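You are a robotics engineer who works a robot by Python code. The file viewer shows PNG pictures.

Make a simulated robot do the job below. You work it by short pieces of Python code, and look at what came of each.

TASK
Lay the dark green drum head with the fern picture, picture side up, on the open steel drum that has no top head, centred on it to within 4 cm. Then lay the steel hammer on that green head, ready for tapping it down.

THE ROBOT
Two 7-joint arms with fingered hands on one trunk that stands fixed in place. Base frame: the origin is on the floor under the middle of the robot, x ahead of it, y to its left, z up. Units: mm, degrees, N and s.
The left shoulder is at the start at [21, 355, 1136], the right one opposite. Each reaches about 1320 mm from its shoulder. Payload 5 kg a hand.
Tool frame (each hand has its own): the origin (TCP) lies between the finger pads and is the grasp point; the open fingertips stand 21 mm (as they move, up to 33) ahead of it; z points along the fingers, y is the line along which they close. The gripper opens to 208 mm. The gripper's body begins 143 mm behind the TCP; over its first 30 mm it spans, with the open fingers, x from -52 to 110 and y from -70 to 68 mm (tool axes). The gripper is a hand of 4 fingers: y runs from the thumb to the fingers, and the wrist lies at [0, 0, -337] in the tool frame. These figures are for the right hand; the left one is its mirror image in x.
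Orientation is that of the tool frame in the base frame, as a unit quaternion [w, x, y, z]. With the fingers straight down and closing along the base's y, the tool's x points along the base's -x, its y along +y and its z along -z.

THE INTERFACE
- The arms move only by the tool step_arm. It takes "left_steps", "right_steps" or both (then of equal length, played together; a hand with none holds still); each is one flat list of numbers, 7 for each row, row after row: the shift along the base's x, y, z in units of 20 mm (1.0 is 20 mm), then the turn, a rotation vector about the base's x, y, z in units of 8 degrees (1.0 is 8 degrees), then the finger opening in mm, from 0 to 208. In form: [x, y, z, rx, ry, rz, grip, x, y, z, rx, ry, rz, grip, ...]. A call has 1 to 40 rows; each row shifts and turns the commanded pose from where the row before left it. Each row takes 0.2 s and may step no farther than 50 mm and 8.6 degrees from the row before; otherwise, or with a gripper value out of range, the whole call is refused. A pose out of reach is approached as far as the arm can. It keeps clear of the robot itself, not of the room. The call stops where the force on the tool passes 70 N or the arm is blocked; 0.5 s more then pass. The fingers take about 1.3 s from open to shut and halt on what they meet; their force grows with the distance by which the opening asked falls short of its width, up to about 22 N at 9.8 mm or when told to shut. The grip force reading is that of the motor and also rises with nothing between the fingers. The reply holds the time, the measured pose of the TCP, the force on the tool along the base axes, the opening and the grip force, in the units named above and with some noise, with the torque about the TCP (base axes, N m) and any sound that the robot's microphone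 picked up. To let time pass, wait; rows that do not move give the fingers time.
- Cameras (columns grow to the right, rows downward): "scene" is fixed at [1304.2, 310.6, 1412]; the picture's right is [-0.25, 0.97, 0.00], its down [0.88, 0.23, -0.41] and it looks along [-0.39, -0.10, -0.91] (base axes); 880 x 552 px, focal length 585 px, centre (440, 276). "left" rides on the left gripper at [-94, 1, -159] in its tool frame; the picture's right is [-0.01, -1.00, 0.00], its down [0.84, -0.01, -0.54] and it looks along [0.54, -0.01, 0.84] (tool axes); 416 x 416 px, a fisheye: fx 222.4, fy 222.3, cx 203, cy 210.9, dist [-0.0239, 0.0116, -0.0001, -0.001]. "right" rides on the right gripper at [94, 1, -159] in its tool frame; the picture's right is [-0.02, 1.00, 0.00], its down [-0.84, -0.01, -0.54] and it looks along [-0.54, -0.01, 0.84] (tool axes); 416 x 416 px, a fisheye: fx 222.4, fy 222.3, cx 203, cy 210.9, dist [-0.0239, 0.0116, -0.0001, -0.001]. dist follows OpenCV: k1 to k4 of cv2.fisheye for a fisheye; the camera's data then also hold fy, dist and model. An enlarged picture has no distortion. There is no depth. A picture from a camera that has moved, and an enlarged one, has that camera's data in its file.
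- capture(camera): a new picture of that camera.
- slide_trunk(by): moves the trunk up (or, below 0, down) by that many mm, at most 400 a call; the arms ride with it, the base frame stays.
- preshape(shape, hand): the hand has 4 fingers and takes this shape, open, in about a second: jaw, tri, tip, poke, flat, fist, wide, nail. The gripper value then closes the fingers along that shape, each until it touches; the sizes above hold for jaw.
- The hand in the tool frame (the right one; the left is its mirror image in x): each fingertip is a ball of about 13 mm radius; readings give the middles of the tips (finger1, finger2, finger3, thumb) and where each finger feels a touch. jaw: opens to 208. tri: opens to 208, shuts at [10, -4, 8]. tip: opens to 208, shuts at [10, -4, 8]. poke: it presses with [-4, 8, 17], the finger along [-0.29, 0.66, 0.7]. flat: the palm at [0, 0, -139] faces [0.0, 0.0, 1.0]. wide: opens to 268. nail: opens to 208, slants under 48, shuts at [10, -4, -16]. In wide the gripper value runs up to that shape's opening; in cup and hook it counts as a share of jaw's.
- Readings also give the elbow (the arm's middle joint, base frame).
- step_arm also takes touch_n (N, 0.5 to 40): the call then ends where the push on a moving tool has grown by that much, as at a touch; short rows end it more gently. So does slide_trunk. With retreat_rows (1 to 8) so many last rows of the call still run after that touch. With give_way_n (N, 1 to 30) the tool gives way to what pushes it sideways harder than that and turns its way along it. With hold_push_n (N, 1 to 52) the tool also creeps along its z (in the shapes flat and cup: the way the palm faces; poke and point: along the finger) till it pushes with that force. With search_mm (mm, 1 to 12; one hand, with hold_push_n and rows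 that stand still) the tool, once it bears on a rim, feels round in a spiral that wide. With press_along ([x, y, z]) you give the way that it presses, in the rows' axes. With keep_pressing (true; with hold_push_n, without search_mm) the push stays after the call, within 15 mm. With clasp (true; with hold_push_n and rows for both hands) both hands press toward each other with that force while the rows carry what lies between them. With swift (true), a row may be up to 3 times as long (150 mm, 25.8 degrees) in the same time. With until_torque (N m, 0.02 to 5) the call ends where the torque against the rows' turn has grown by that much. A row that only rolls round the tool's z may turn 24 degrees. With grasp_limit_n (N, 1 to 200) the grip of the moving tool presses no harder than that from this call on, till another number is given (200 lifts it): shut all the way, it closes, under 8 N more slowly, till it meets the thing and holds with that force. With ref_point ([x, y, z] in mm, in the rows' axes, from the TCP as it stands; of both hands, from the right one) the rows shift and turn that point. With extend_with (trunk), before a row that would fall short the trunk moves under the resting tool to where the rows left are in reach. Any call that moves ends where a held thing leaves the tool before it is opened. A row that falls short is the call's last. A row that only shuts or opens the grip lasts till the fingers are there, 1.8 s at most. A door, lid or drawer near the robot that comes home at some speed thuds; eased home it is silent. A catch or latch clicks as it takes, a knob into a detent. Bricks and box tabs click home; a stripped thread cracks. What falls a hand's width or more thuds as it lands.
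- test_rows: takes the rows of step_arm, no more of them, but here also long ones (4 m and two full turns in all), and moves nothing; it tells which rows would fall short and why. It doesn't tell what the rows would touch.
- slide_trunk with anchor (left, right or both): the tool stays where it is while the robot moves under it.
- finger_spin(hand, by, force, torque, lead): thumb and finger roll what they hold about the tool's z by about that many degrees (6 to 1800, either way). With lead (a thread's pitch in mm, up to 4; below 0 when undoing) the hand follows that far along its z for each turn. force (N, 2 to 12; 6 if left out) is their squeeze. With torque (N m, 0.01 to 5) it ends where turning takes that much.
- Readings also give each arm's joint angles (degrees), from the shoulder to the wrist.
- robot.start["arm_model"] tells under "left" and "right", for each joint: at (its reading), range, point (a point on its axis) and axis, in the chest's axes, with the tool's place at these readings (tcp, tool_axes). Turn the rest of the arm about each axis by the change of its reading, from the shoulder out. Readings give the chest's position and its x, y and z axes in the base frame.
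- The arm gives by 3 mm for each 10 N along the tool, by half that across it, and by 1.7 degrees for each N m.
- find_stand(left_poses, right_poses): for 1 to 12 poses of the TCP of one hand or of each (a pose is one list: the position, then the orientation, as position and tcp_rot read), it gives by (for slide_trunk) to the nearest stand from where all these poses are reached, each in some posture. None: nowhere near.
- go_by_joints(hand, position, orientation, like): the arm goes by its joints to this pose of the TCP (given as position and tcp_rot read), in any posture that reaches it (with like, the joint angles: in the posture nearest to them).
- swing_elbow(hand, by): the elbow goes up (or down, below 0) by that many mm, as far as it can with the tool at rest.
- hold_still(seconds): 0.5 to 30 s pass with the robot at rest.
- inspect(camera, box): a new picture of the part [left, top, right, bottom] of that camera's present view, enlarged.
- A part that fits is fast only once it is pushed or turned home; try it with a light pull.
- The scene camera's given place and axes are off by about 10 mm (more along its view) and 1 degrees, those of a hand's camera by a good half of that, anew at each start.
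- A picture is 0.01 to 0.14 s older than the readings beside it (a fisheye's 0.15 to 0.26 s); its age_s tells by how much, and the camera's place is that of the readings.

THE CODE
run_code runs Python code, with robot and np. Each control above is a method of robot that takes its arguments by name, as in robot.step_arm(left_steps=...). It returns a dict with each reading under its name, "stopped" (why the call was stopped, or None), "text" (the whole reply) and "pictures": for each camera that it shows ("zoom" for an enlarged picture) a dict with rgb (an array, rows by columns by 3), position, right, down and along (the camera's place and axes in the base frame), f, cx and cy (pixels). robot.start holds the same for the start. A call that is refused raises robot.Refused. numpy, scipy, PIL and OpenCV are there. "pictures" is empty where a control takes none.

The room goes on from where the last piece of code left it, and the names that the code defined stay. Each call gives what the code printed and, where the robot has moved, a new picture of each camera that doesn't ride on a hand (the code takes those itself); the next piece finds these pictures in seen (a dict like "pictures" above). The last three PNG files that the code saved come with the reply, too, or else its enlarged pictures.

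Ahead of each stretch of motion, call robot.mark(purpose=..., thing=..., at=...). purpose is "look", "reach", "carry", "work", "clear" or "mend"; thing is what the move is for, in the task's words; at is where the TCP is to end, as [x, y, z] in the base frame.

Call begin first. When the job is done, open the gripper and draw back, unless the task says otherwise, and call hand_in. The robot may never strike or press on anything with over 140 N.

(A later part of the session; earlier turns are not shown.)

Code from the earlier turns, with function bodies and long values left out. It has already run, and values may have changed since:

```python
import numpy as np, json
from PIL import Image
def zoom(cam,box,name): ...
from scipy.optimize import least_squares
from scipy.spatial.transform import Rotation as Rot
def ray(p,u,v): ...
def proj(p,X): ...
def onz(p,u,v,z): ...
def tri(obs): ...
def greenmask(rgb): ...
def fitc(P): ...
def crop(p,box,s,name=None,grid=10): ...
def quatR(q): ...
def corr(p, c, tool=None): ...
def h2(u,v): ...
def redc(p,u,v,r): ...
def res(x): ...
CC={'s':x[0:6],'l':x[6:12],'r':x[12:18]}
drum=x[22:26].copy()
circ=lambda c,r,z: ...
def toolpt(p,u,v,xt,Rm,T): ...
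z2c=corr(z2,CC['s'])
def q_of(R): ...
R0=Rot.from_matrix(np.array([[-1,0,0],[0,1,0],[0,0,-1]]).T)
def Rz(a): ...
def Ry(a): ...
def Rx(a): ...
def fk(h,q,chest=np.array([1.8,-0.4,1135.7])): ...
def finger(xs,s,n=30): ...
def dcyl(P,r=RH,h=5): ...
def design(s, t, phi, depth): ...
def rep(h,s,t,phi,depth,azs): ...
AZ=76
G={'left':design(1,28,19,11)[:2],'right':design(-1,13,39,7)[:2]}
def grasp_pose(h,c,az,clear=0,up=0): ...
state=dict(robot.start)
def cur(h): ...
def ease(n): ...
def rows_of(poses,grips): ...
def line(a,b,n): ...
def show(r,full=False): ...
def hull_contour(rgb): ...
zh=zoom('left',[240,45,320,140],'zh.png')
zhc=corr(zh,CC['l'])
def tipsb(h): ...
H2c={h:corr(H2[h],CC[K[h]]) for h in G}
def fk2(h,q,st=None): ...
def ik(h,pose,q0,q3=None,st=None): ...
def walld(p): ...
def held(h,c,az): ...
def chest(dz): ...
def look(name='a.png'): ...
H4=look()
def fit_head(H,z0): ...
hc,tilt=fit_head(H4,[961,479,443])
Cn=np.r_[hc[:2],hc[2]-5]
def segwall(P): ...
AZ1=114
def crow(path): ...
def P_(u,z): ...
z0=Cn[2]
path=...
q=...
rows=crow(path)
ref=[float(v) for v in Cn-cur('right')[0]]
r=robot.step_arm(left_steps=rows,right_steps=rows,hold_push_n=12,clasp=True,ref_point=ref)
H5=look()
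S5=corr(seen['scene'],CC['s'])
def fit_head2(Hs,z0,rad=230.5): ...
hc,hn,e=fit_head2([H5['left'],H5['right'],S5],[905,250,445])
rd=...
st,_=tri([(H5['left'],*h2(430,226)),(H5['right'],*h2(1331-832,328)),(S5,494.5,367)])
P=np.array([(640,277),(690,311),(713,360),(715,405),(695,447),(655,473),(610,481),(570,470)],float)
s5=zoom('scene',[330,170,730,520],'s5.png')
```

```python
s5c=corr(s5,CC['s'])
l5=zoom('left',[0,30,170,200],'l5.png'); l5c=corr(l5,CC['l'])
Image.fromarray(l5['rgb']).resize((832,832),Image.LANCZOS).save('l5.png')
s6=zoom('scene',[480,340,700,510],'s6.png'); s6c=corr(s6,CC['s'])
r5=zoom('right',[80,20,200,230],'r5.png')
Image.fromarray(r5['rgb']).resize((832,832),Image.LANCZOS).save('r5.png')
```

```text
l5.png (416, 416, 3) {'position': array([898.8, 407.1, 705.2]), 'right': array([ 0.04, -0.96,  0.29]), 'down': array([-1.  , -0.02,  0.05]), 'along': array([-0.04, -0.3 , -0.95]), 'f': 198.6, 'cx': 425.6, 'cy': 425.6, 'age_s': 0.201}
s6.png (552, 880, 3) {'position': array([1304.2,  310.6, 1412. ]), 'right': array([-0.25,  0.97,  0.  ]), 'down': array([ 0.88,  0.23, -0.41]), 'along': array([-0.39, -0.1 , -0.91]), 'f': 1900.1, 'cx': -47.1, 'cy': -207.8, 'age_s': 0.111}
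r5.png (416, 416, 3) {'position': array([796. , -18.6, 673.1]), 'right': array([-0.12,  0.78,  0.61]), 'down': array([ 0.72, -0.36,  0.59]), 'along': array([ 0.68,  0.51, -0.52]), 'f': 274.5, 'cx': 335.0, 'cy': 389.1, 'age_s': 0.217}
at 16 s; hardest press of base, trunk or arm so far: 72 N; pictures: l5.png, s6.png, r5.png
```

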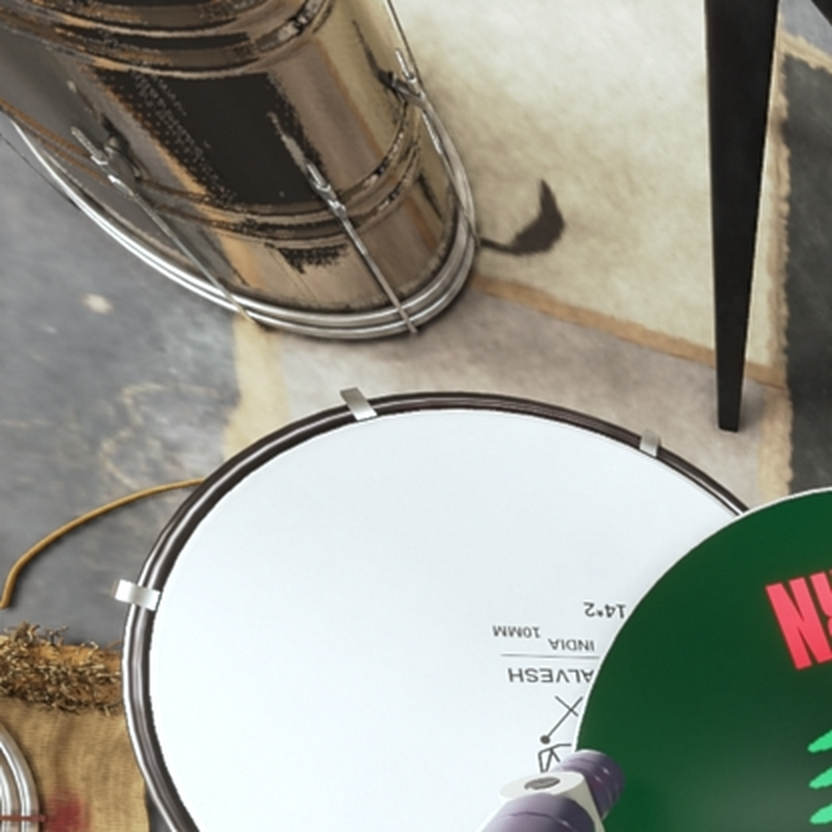

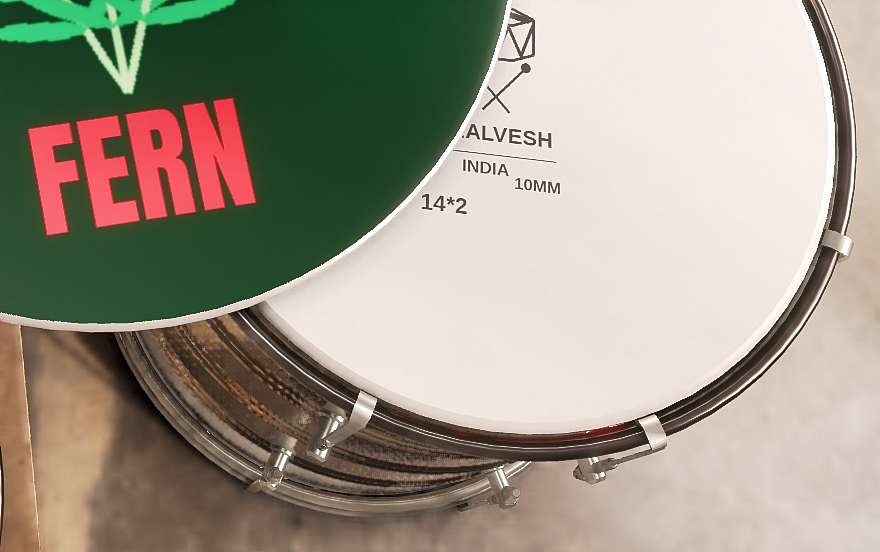

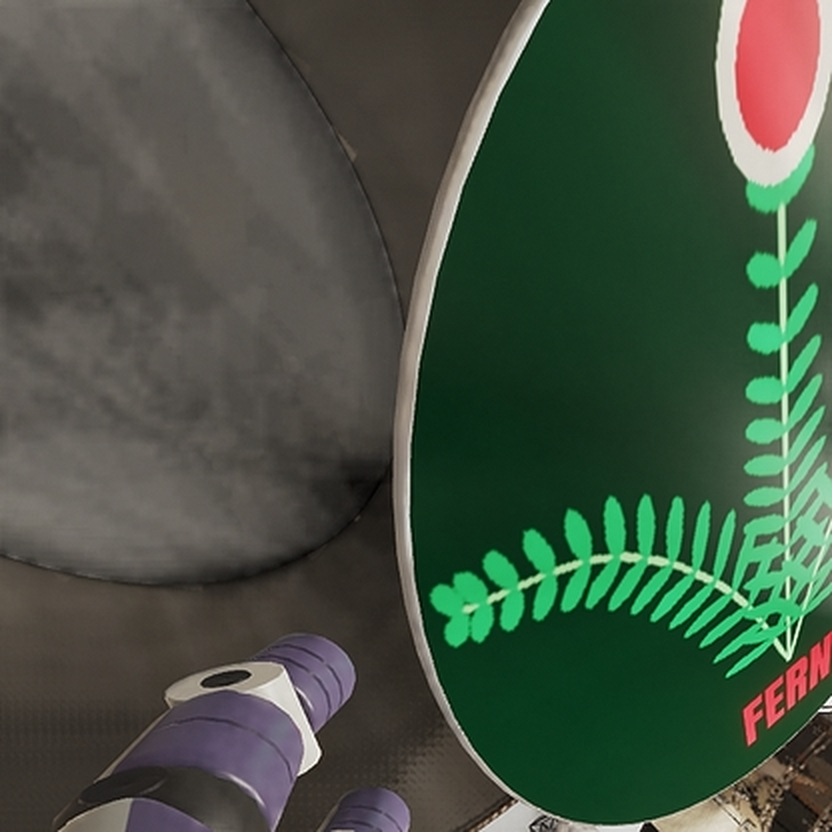

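```python
for n,a,b in (('india',(485.5,167.5),(571,644.5)),('10mm',(537.5,186),(517,632)),('ball',(525.5,68.5),(545,740)),('clip1',(837,244),(137,596)),('clip2',(653,432),(357,405)),('clip3',(364,406),(650,443)),('F',(46,235),None),('N',(256,204),(795,670))):
    if b is None: continue
    print(n,tri([(s6c,*a),(l5c,*h2(*b))]))
print('18?',tri([(S5,*redc(S5,462,211,14)),(H5['left'],*redc(H5['left'],281,303,22))]))
for Hs in ([H5['left'],S5],[H5['left'],H5['right']],[H5['right'],S5]): print(fit_head2(Hs,[905,250,445]))
# fern leaf tips
print(tri([(H5['left'],*h2(272,620)),(s5c,512,118),(H5['right'],*h2(1432-832,100))]))
print(tri([(s5c,180,161),(H5['right'],*h2(1078-832,300))]))
```

```text
india (array([1012.85,  503.53,  419.25]), [array([-2.9, -0.2]), array([-1.4, -0.2])])
10mm (array([1015.83,  531.23,  418.3 ]), [array([-2.4,  0. ]), array([-1.3, -0.1])])
ball (array([953.87, 518.07, 416.05]), [array([-2.4,  0. ]), array([-1.2,  0. ])])
clip1 (array([1007.48,  685.12,  414.94]), [array([ 0.4, -0.4]), array([ 0.3, -0.2])])
clip2 (array([1123.08,  601.71,  416.84]), [array([-0.9,  0. ]), array([-0.6, -0.2])])
clip3 (array([1145.42,  460.78,  419.36]), [array([-3.2, -0.8]), array([-1.4, -0.6])])
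N (array([1042.25,  377.26,  377.47]), [array([-33.1, -21.7]), array([-11.9,  -6.4])])
18? (array([746.73, 196.39, 453.29]), [array([-0.,  0.]), array([0. , 0.1])])
(array([915.44, 269.35, 444.45]), array([0.01, 0.06, 1.  ]), np.float64(0.3603063576056499))
(array([915.27, 268.  , 444.67]), array([0.01, 0.05, 1.  ]), np.float64(0.47709094919175876))
(array([915.29, 268.67, 441.52]), array([0.  , 0.06, 1.  ]), np.float64(0.3841277874903279))
(array([761.51, 412.6 , 435.54]), [array([-0.3, -3.7]), array([-2.8,  3.3]), array([ 3.3, -2.8])])
(array([913.42,  54.41, 457.45]), [array([-3.3,  0.9]), array([ 2.5, -2.4])])
at 16 s; hardest press of base, trunk or arm so far: 72 N; pictures: none, as the robot has not moved
```

```python
hc=np.array([915.3,268.5,444.3]); dvec=hc[:2]-drum[:2]; D0=np.linalg.norm(dvec); er=np.r_[dvec/D0,0]; azp=np.degrees(np.arctan2(er[1],er[0])); print(D0,azp)
Rp=Rz(azp-90)*Rx(-12)*R0
def push_pose(d,z):
    mid=np.r_[drum[:2],0]+er*(d+np.sqrt(246**2-29**2)); mid[2]=z
    return mid-Rp.apply([0,116.7,8.4]),Rp
def smooth(u): u=np.clip(u,0,1); return u*u*(3-2*u)
def blend(a,b,n,xy=(0,1),z=(0,1),ro=(0,1)):
    rv=(b[1]*a[1].inv()).as_rotvec(); out=[]
    for u in np.linspace(0,1,n+1):
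        f=lambda w: smooth((u-w[0])/(w[1]-w[0]))
        out.append((a[0]+(b[0]-a[0])*[f(xy),f(xy),f(z)],Rot.from_rotvec(rv*f(ro))*a[1]))
    return out
N=15
pL=blend(cur('left'),push_pose(D0+9,435),N,xy=(0,.7),z=(.35,1),ro=(0,.7))
Rpark=(np.array([1080,-240,790.]),Rz(8)*Ry(-22)*R0)
pR=blend(cur('right'),Rpark,N,z=(0,.8))
for p,Rr in pL[::2]+pL[-1:]:
    t=Rr.apply(state['left_fingertips'])+p; print((np.hypot(*(t[:,:2]-hc[:2]).T)-233-13).round(),((t-hc)@hn-13).round(),t[:,2].round())
for q3 in (-36,-55,-70):
    q=state['right_joint angles']; o=[]
    for ps in pR[::3]:
        q,P,e=ik('right',ps,q,q3); o.append(round(segwall(P)))
    q2_,P2,e=ik('right',(Rpark[0]-[0,0,240],Rpark[1]),q,q3,chest(-240))
    print(q3,o,q.round(),P[3].round(),'low trunk',round(segwall(P2)),P2[3].round())
rwL=rows_of(pL,208); rwR=rows_of(pR,208)
print(np.linalg.norm(np.array(rwR).reshape(-1,7)[:,:3],axis=1).max()*20)
print(robot.test_rows(left_steps=rwL,right_steps=rwR)['text'])
```

```text
289.1050272877975 78.78836804108147
[ -47.  -51. -196. -218.] [ 56.  27.  83. 111.] [502. 474. 542. 570.]
[ -42.  -46. -200. -220.] [ 56.  30.  83. 108.] [502. 477. 542. 567.]
[ -30.  -33. -210. -221.] [ 56.  36.  83. 102.] [502. 482. 542. 560.]
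[ -14.  -16. -216. -219.] [54. 43. 84. 95.] [499. 488. 541. 552.]
[   0.   -0. -213. -212.] [42. 38. 76. 79.] [486. 482. 532. 536.]
[   8.    9. -208. -208.] [23. 23. 60. 60.] [467. 467. 516. 516.]
[   9.    9. -208. -208.] [ 5.  6. 42. 42.] [449. 449. 498. 498.]
[   9.    9. -208. -208.] [-7. -6. 30. 30.] [436. 437. 486. 486.]
[   9.    9. -208. -208.] [-9. -8. 29. 28.] [435. 435. 484. 484.]
-36 [206, 194, 175, 170, 173, 174] [  94.    6.  -36.   43.   39. -100.  -78.] [ 560. -390.  881.] low trunk 148 [ 584. -411.  614.]
-55 [136, 127, 118, 125, 138, 142] [ 99.  11. -55.  43.  57. -94. -73.] [ 555. -424.  916.] low trunk 109 [ 577. -454.  659.]
-70 [103, 96, 91, 104, 122, 127] [104.  14. -70.  43.  71. -89. -70.] [ 548. -442.  949.] low trunk 90 [ 569. -474.  700.]
44.151303951269895
every row is in reach
left fingertips at the last pose, as now bent (base frame): [[993.0, 512.0, 433.0], [936.0, 524.0, 434.0], [891.0, 300.0, 484.0], [948.0, 288.0, 484.0]]
right fingertips at the last pose, as now bent (base frame): [[1041.0, -129.0, 770.0], [1095.0, -122.0, 791.0], [1127.0, -351.0, 792.0], [1074.0, -359.0, 772.0]]
at 16 s; hardest press of base, trunk or arm so far: 72 N; pictures: scene
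```

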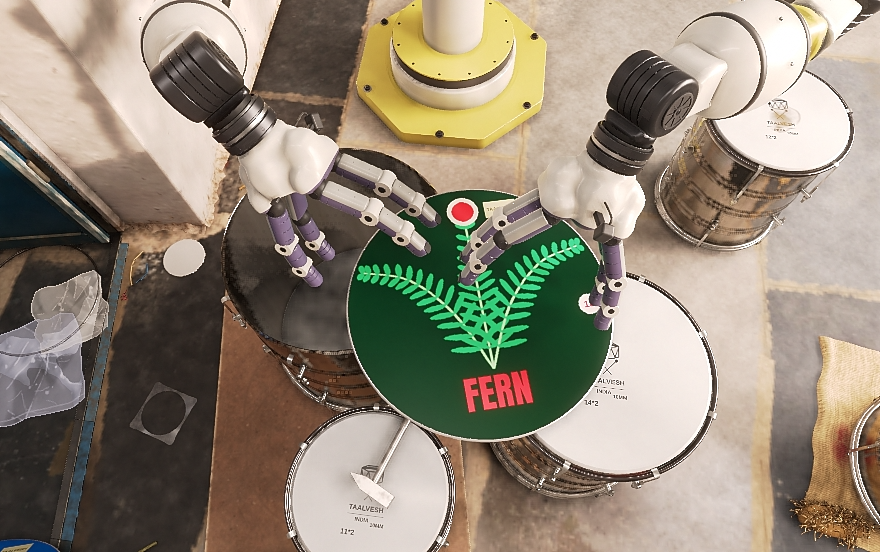

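```python
pL=blend(cur('left'),push_pose(D0+9,436.5),N,xy=(0,.7),z=(.35,1),ro=(0,.7)); rwL=rows_of(pL,208)
robot.mark(purpose='mend',thing='dark green drum head with the fern picture',at=[float(v) for v in pL[-1][0]])
r=robot.step_arm(left_steps=rwL,right_steps=rwR); show(r)
print([k for k in r['text'].split('\n') if 'touch' in k or 'leant' in k or 'sound' in k])
print(tipsb('left'))
H6=look()
print(fit_head2([H6['left'],H6['right']],[905,250,445]))
```

```text
stopped None t 19.6
left [942.3, 407.9, 468.0] F [-0.3, 0.0, -0.2] T [-0.01, -0.02, 0.0] w 207.5 gf 0.1 elbow [497.9, 577.9, 769.2] q [81.7, 29.6, -64.3, 49.9, -99.4, 94.0, -84.1]
right [1079.6, -239.8, 790.6] F [0.4, 0.3, -0.7] T [-0.01, 0.02, -0.05] w 206.9 gf 0.0 elbow [557.4, -410.3, 902.8] q [97.1, 8.9, -46.7, 42.4, 49.1, -97.0, -75.3]
chest [30.4, 0.6, 876.6]
[]
[[993.45 511.64 434.63]
 [935.82 523.81 435.11]
 [890.59 299.63 485.58]
 [947.59 288.36 484.83]]
(array([916.24, 269.35, 445.13]), array([0.  , 0.05, 1.  ]), np.float64(0.6702047048882861))
at 20 s; hardest press of base, trunk or arm so far: 72 N; pictures: scene, a.png
```

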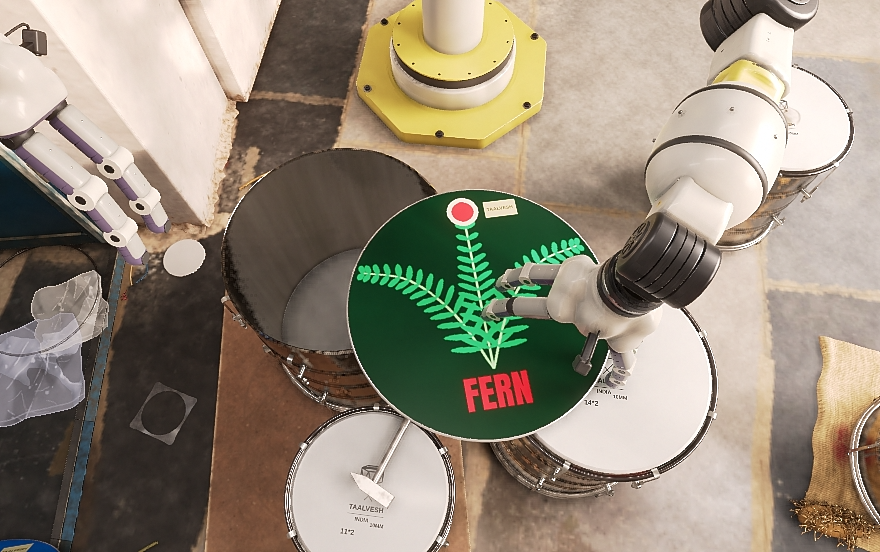

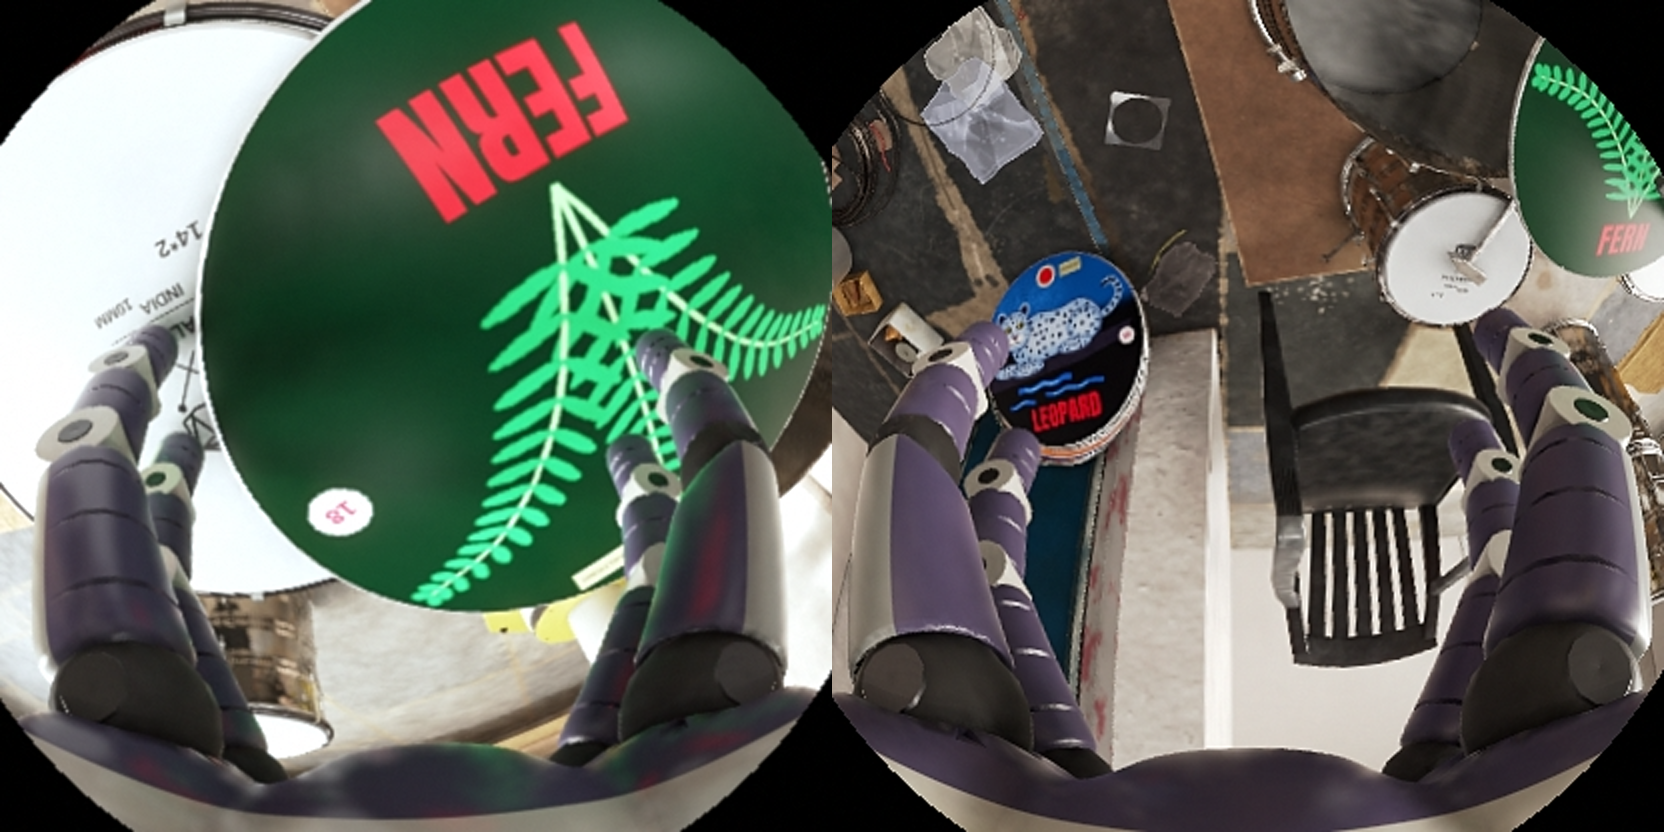

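```python
robot.mark(purpose='mend',thing='dark green drum head with the fern picture',at=[float(v) for v in push_pose(0,441)[0]])
def extra(r): print([k for k in r['text'].split('\n') if any(w in k for w in('touch','leant','sound','heard','mean'))])
rows=[]
for dz in (-0.7,0,0,0,0,0,0,0,0,0.3,0.5,0.5,0.5,0.5,0.5):
    rows+=[-er[0]*.5,-er[1]*.5,dz/20,0,0,0,208]
r=robot.step_arm(left_steps=[float(v) for v in rows],touch_n=7); show(r); extra(r)
print(tipsb('left'))
H7=look()
S7=corr(robot.capture(camera='scene')['pictures']['scene'],CC['s'])
hc,hn,e=fit_head2([H7['left'],H7['right'],S7],[890,130,447]); print(hc,hn,e,hc[:2]-drum[:2])
```

```text
stopped None t 26.0
left [915.6, 260.2, 470.8] F [-0.1, 1.0, 0.8] T [0.21, -0.03, 0.01] w 207.7 gf 0.0 elbow [511.2, 539.6, 755.1] q [80.5, 25.1, -65.8, 60.7, -99.9, 93.1, -69.4]
right [1079.5, -239.9, 790.1] F [-0.2, 0.1, 0.2] T [0.01, 0.01, -0.01] w 206.9 gf 0.0 elbow [556.2, -408.1, 899.8] q [97.0, 8.9, -46.7, 42.5, 49.0, -97.0, -75.3]
chest [30.4, 0.6, 876.6]
['left_touch: [[-29.2, 108.7, 18.1], [27.7, 108.5, 17.1], -, -]']
[[965.84 363.51 437.81]
 [910.3  375.93 437.56]
 [863.88 151.86 487.93]
 [920.88 140.59 487.16]]
[888.95 133.39 451.73] [0.02 0.08 1.  ] 0.4587866975247092 [ 29.86 148.47]
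at 26 s; hardest press of base, trunk or arm so far: 72 N; pictures: scene, a.png
```

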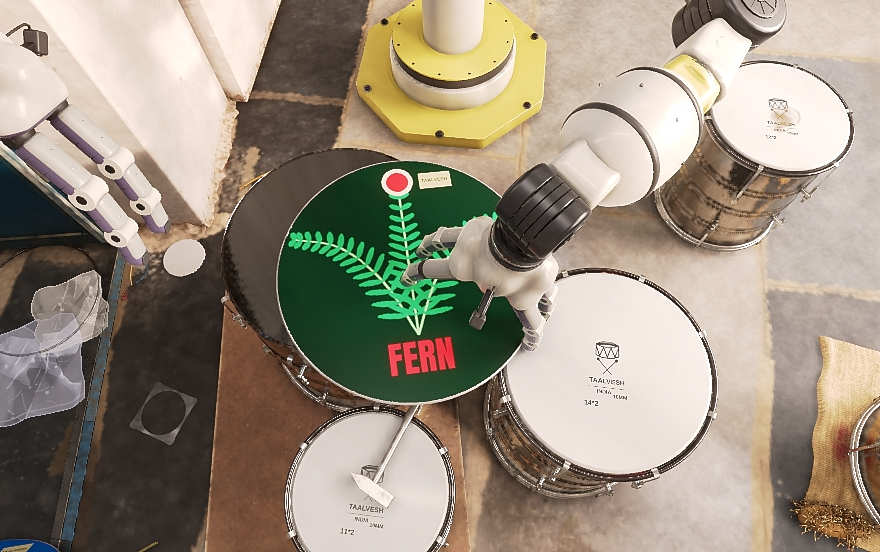

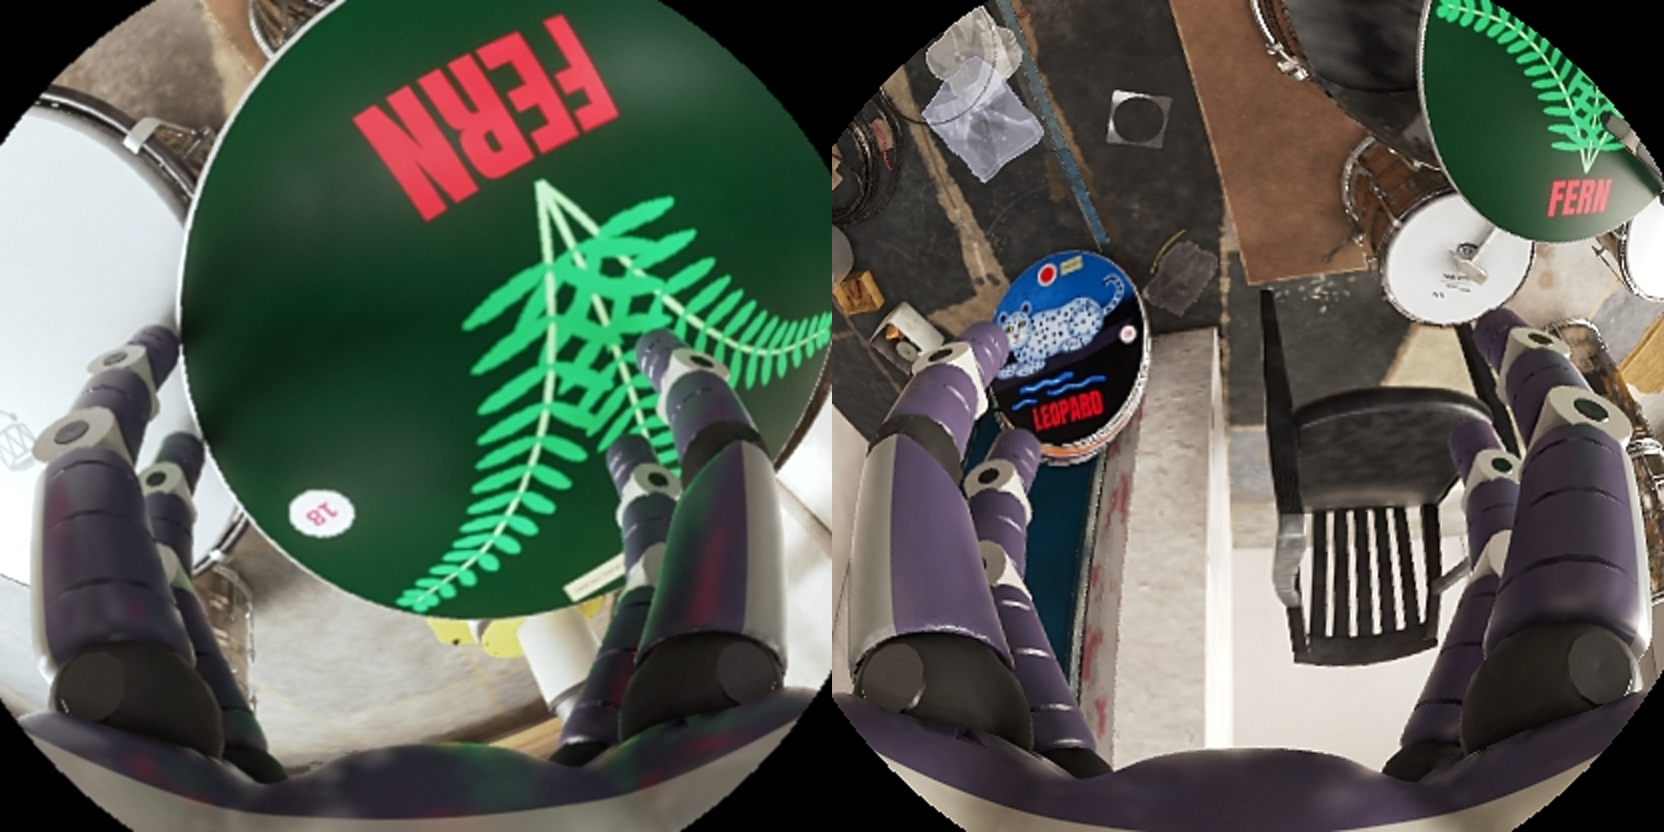

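```python
rows=[]
for d,dz in ((1.5,1.0),(2,0.5),(1.5,0),(0,0)):
    rows+=[er[0]*d/20,er[1]*d/20,dz/20,0,0,0,208]
r=robot.step_arm(left_steps=[float(v) for v in rows]); show(r); extra(r)
print(tipsb('left'))
H7=look()
S7=corr(robot.capture(camera='scene')['pictures']['scene'],CC['s'])
hc,hn,e=fit_head2([H7['left'],H7['right'],S7],[890,130,447]); print(hc,hn*100,e,hc[:2]-drum[:2])
print(fit_head2([H7['left'],S7],[890,130,447]))
```

```text
stopped None t 26.9
left [914.3, 264.8, 472.4] F [-1.0, 0.8, 1.1] T [0.01, -0.01, -0.02] w 207.9 gf 0.1 elbow [510.1, 545.1, 758.1] q [80.5, 25.6, -65.6, 60.8, -99.6, 93.2, -69.7]
right [1079.5, -239.9, 790.1] F [0.1, 0.4, -0.3] T [-0.02, 0.01, 0.01] w 206.9 gf 0.1 elbow [556.2, -408.1, 899.8] q [97.0, 8.9, -46.7, 42.5, 49.0, -97.0, -75.3]
chest [30.4, 0.6, 876.6]
[]
[[964.8  368.03 439.17]
 [908.32 381.31 439.65]
 [862.81 156.43 489.99]
 [919.83 145.27 489.23]]
[888.88 132.51 449.54] [ 0.    2.8  99.96] 0.3894510762978474 [ 29.79 147.6 ]
(array([889.03, 132.18, 449.77]), array([-0.  ,  0.03,  1.  ]), np.float64(0.3695708952207871))
at 27 s; hardest press of base, trunk or arm so far: 72 N; pictures: scene, a.png
```

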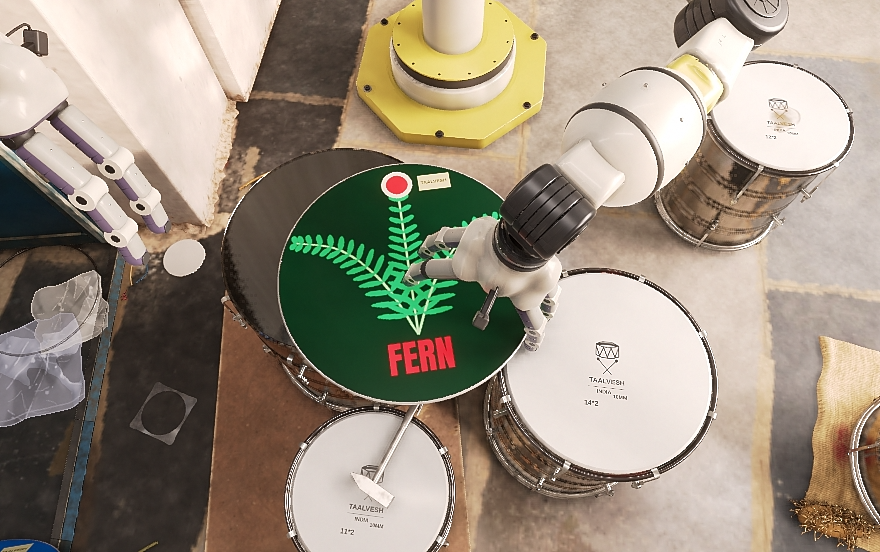

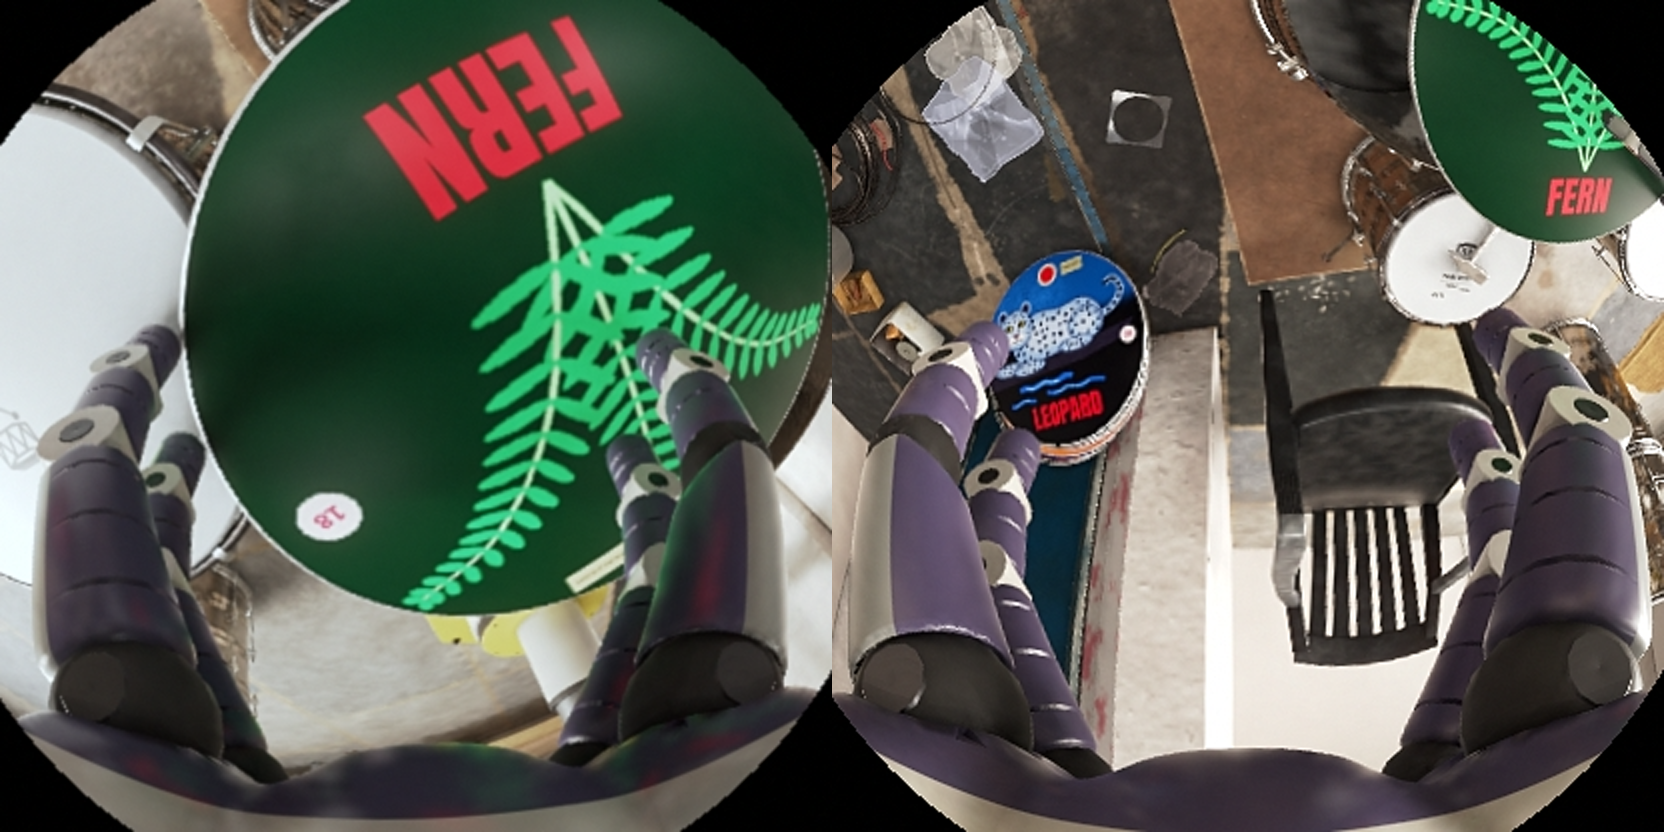

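```python
dv=np.r_[hc[:2]-drum[:2],0]; Dn=np.linalg.norm(dv); e2=dv/Dn
tot=Dn+3.5; rows=[]
for i in range(15):
    rows+=[-e2[0]*tot/15/20,-e2[1]*tot/15/20,0.3/20,0,0,0,208]
r=robot.step_arm(left_steps=[float(v) for v in rows],touch_n=7); show(r); extra(r)
print(tipsb('left'))
H8=look()
S8=corr(robot.capture(camera='scene')['pictures']['scene'],CC['s'])
hc,hn,e=fit_head2([H8['left'],H8['right'],S8],[860,-15,447]); print(hc,hn*100,e,hc[:2]-drum[:2])
print(fit_head2([H8['left'],S8],[860,-15,447]))
```

```text
stopped None t 33.6
left [884.0, 115.0, 476.0] F [-0.7, 0.7, -0.2] T [-0.03, -0.02, 0.02] w 207.8 gf 0.0 elbow [529.5, 471.4, 746.9] q [80.2, 17.1, -66.7, 64.2, -101.8, 92.6, -58.4]
right [1079.6, -239.7, 790.2] F [0.2, 0.1, -0.5] T [-0.01, 0.01, 0.0] w 206.9 gf 0.1 elbow [556.2, -408.1, 899.8] q [96.9, 8.9, -46.7, 42.5, 49.0, -97.0, -75.3]
chest [30.3, 0.6, 877.2]
['left_touch: [-, [27.7, 105.2, 10.6], -, -]']
[[934.45 219.3  442.64]
 [877.52 230.39 444.04]
 [832.29   6.73 493.58]
 [889.29  -4.54 492.83]]
[854.78 -15.41 445.96] [-1.02 -0.88 99.99] 0.46323294225240097 [-4.31 -0.32]
(array([855.12, -15.77, 446.37]), array([-0.01, -0.01,  1.  ]), np.float64(0.4254130774931692))
at 34 s; hardest press of base, trunk or arm so far: 72 N; pictures: scene, a.png
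```

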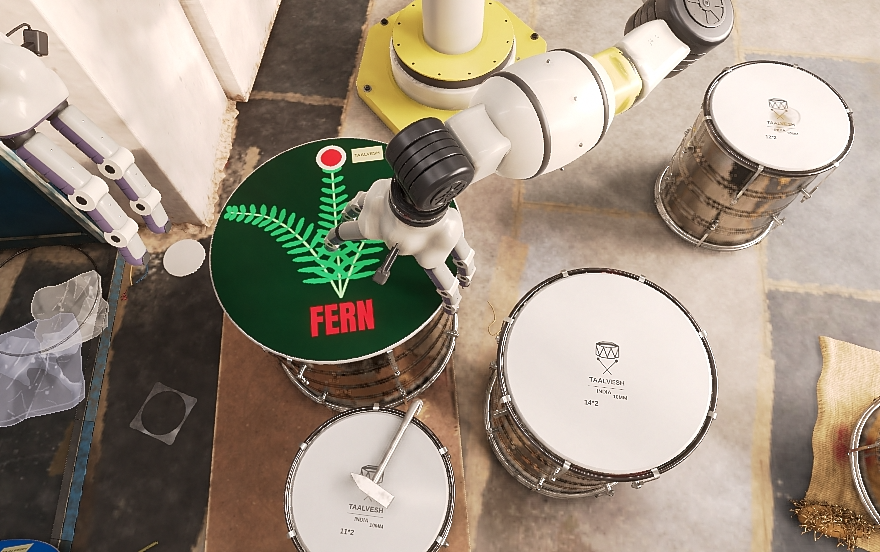

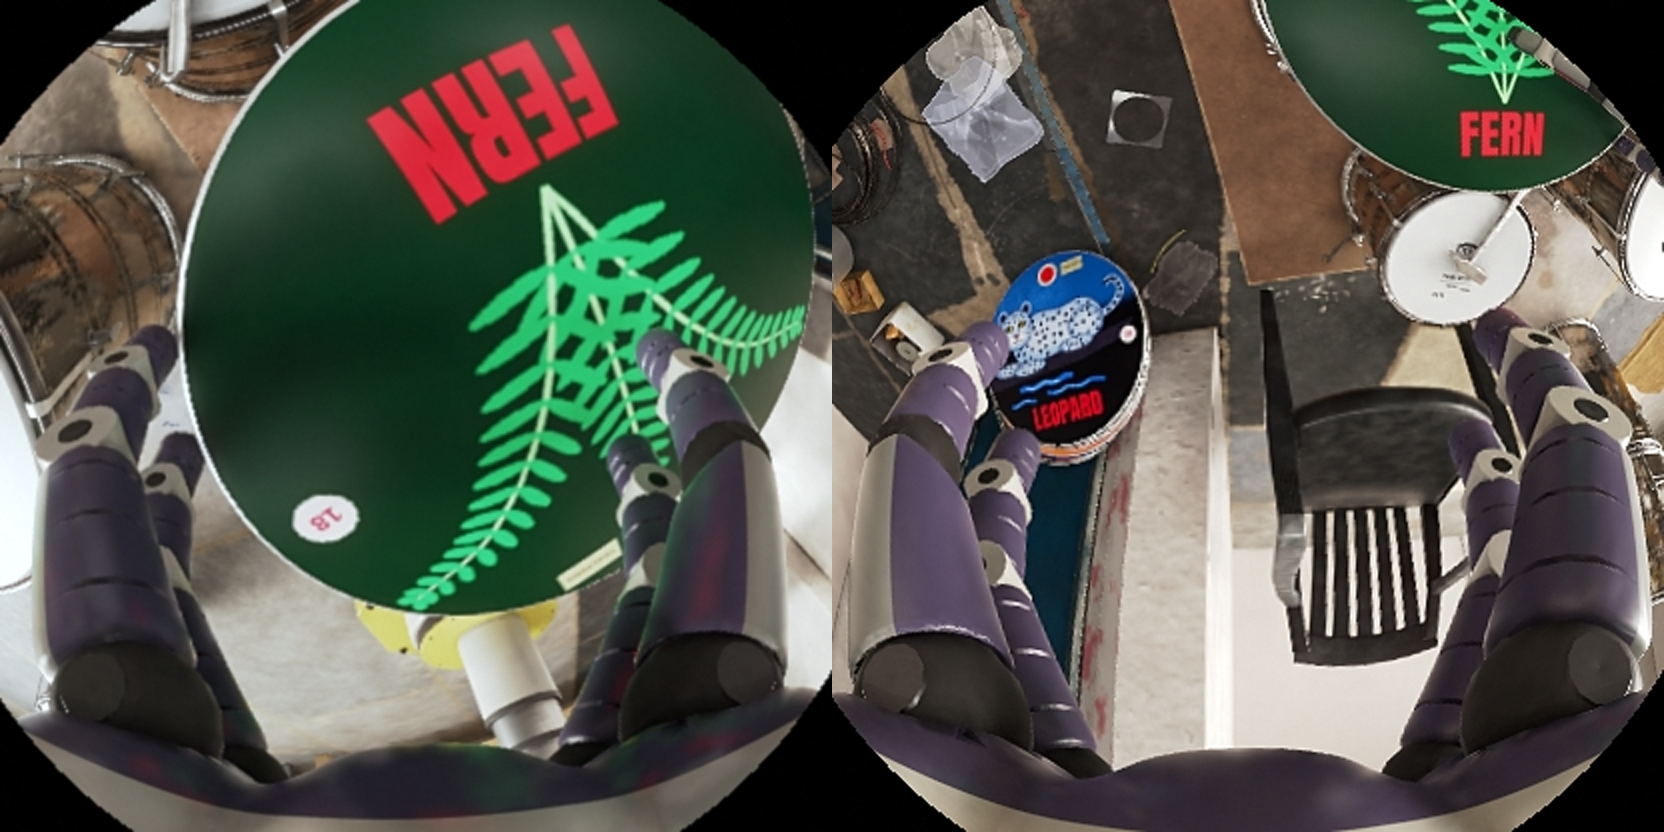

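```python
hs=zoom('scene',[335,390,445,520],'hs.png'); hsc=corr(hs,CC['s'])
hr=zoom('right',[295,85,355,155],'hr.png'); hrc=corr(hr,CC['r'])
Image.fromarray(hr['rgb']).resize((832,832),Image.LANCZOS).save('hr.png')
Image.fromarray(hs['rgb'][:,190:690]).resize((1000,1104),Image.LANCZOS).save('hs.png')
crop(zh,(125,190,235,400),5,'zh2.png')
```

```text
hs.png (552, 880, 3) {'position': array([1304.2,  310.6, 1412. ]), 'right': array([-0.25,  0.97,  0.  ]), 'down': array([ 0.88,  0.23, -0.41]), 'along': array([-0.39, -0.1 , -0.91]), 'f': 2484.7, 'cx': 652.3, 'cy': -484.1, 'age_s': 0.081}
hr.png (416, 416, 3) {'position': array([ 935. , -258.3,  902.3]), 'right': array([-0.13,  0.99,  0.  ]), 'down': array([0.58, 0.07, 0.81]), 'along': array([ 0.81,  0.1 , -0.58]), 'f': 788.9, 'cx': -352.0, 'cy': 632.4, 'age_s': 0.22}
at 34 s; hardest press of base, trunk or arm so far: 72 N; pictures: hr.png, hs.png, zh2.png
```

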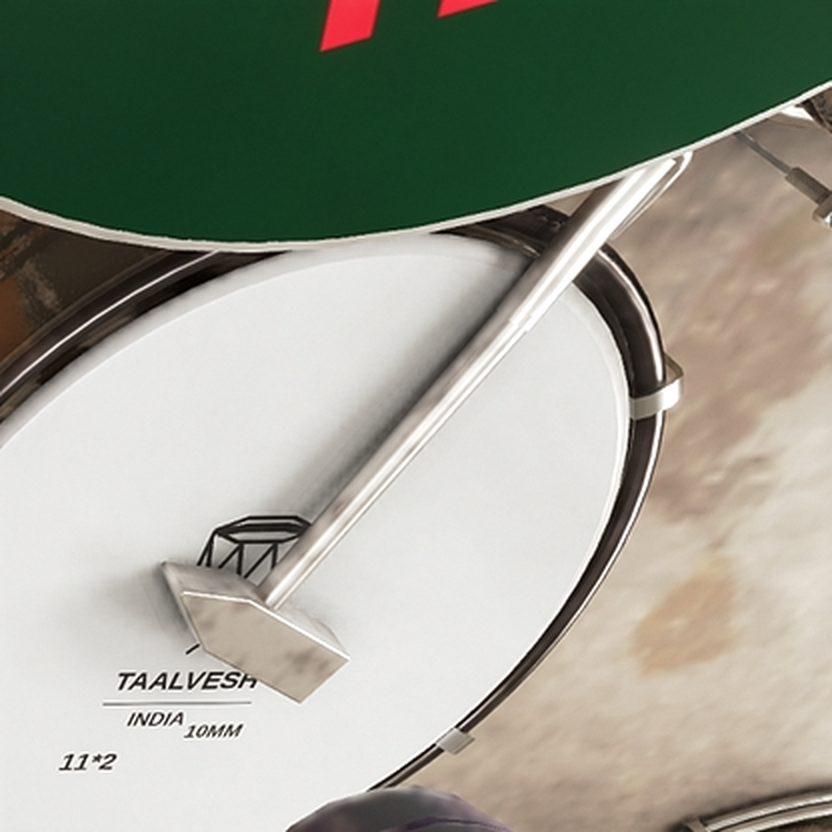

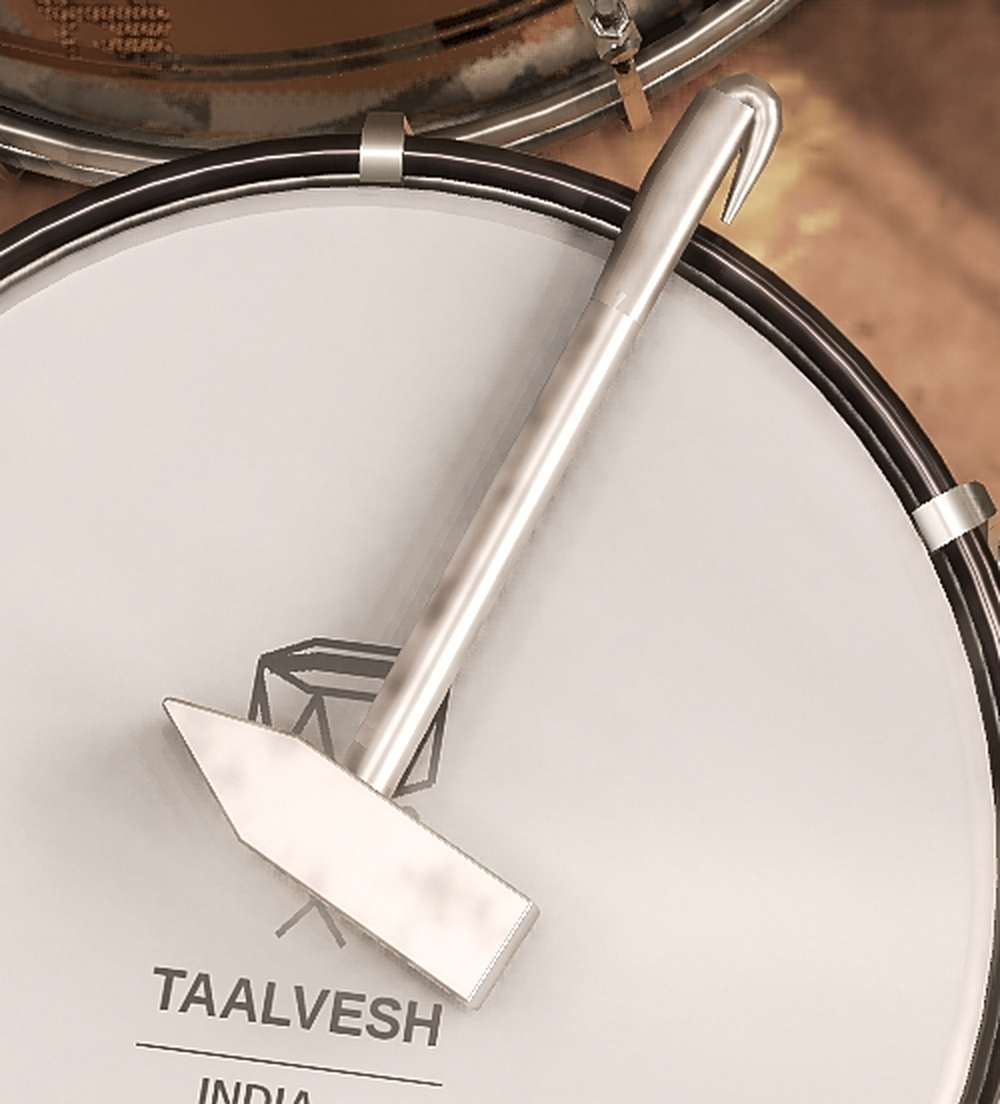

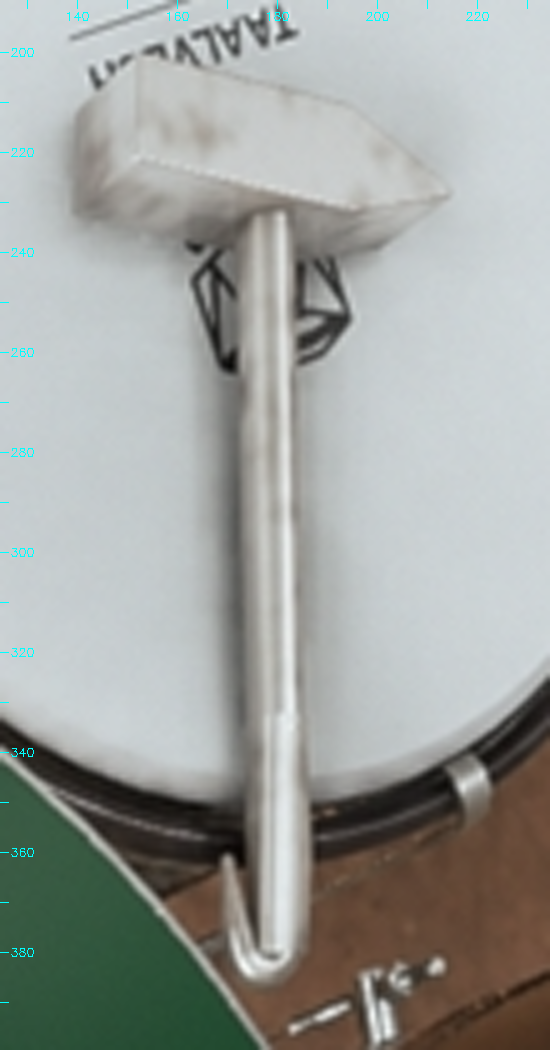

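```python
def hs2(u,v): a=h2(u,v); return (a[0]+190,a[1])
HP={}
for n,a,b,c in (
 ('face near top',(533,903),(349,659),(152.5,221.5)),
 ('face far top',(467,1003),(302,702),(152.5,201)),
 ('peen top',(167,702),(183,593),(214.5,228.3)),
 ('shoulder near',(301,738),(258,602),(196,231.3)),
 ('shoulder far',(241,840),(201,645),(193.5,210)),
 ('step',(617,311),(514,320),(179.5,332.5)),
 ('root',(367,780),(272,598),(177.7,235)),
 ('end',(728,100),None,(180,380)),
 ('logo',(263,657),(217,526),(194.5,253.5)),
 ('india',None,(155,719),None)):
    o=[]
    if a: o.append((hsc,*hs2(*a)))
    if b: o.append((hrc,*h2(*b)))
    if c: o.append((zhc,*c))
    if n=='india': o+=[(z2c,396,448),(zhc,*h2(322,365))]
    X,e=tri(o); HP[n]=X; print(n,X,e)
for uv in ((415,660),(470,560),(560,400),(660,220)): print(onz(hsc,*hs2(*uv),341))
print(np.linalg.norm(onz(hsc,*hs2(465,520),341)-onz(hsc,*hs2(513,542),341)),np.linalg.norm(onz(hsc,*hs2(637,192),341)-onz(hsc,*hs2(698,222),341)))
```

```text
face near top [1254.07  200.44  346.24] [array([3.7, 0.2]), array([-1.9,  0.7]), array([0.8, 0.1])]
face far top [1274.66  193.68  346.17] [array([ 6. , -0.4]), array([-2.8,  0.7]), array([ 1.2, -0.2])]
peen top [1235.52  118.68  345.71] [array([5.4, 1.4]), array([-2.5,  0.6]), array([1.4, 0.1])]
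shoulder near [1235.09  147.57  348.02] [array([ 6.2, -0.1]), array([-3.3,  1.4]), array([1.2, 0.2])]
shoulder far [1257.58  140.5   343.74] [array([4.3, 2.7]), array([-2.3,  1.9]), array([1.2, 1.7])]
step [1137.11  184.16  330.81] [array([3.3, 3.4]), array([-2.8,  2.2]), array([1.5, 1.8])]
root [1239.34  161.08  335.98] [array([5.6, 1. ]), array([-2.9,  1.4]), array([1.3, 0.7])]
end [1087.67  193.65  324.86] [array([0.3, 4. ]), array([1. , 1.1])]
logo [1220.87  131.24  323.38] [array([5. , 1.5]), array([-2.8,  1.7]), array([1.2, 1. ])]
india [1302.88  155.31  323.68] [array([-1.8,  0.3]), array([3.8, 1.6]), array([1.4, 0.2])]
[1215.15  162.27  341.  ]
[1193.53  167.68  341.  ]
[1158.1   176.91  341.  ]
[1117.21  187.33  341.  ]
10.992873200701194 14.516189072342135
at 34 s; hardest press of base, trunk or arm so far: 72 N; pictures: none, as the robot has not moved
```

```python
root=HP['root'].copy(); hd_=root-HP['step']; haz=np.degrees(np.arctan2(hd_[1],hd_[0])); eh=np.array([np.cos(np.radians(haz)),np.sin(np.radians(haz)),0]); print(haz)
ZS=323.5; TT=42
Rh=Rz(haz)*Ry(-TT)*R0
pinch=root-20*eh; pinch[2]=ZS+13.5
Tg=pinch-Rh.apply([29,0,11]); print(Tg, Tg+Rh.apply([0,0,-337]))
print(robot.find_stand(left_poses=[[float(v) for v in Tg]+q_of(Rh)])['by'])
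hover=(Tg-28*eh+[0,0,220+50],Rh)
a0=cur('left'); a1=(a0[0]+e2*10+[0,0,8],a0[1])
pL=[a0,(a0[0]+e2*5+[0,0,1],a0[1])]+blend(a1,hover,14,xy=(0.03,1),z=(-0.0,.8),ro=(0.1,1))
gr=[208,208,208,208,208,190,165,140,115,90,68,50,38,30,30,30]
print(len(pL),len(gr))
rwL=rows_of(pL,gr); print(np.linalg.norm(np.array(rwL).reshape(-1,7)[:,:3],axis=1).max()*20)
print(robot.test_rows(left_steps=rwL)['text'])
```

```text
-12.721897445175932
[1233.67  162.36  364.58] [1013.71  212.02  615.02]
-200.0
17 16
40.338625165983416
every row is in reach
left fingertips at the last pose, as now bent (base frame): [[1260.0, 276.0, 647.0], [1217.0, 285.0, 609.0], [1166.0, 57.0, 610.0], [1208.0, 48.0, 649.0]]
at 34 s; hardest press of base, trunk or arm so far: 72 N; pictures: scene
```

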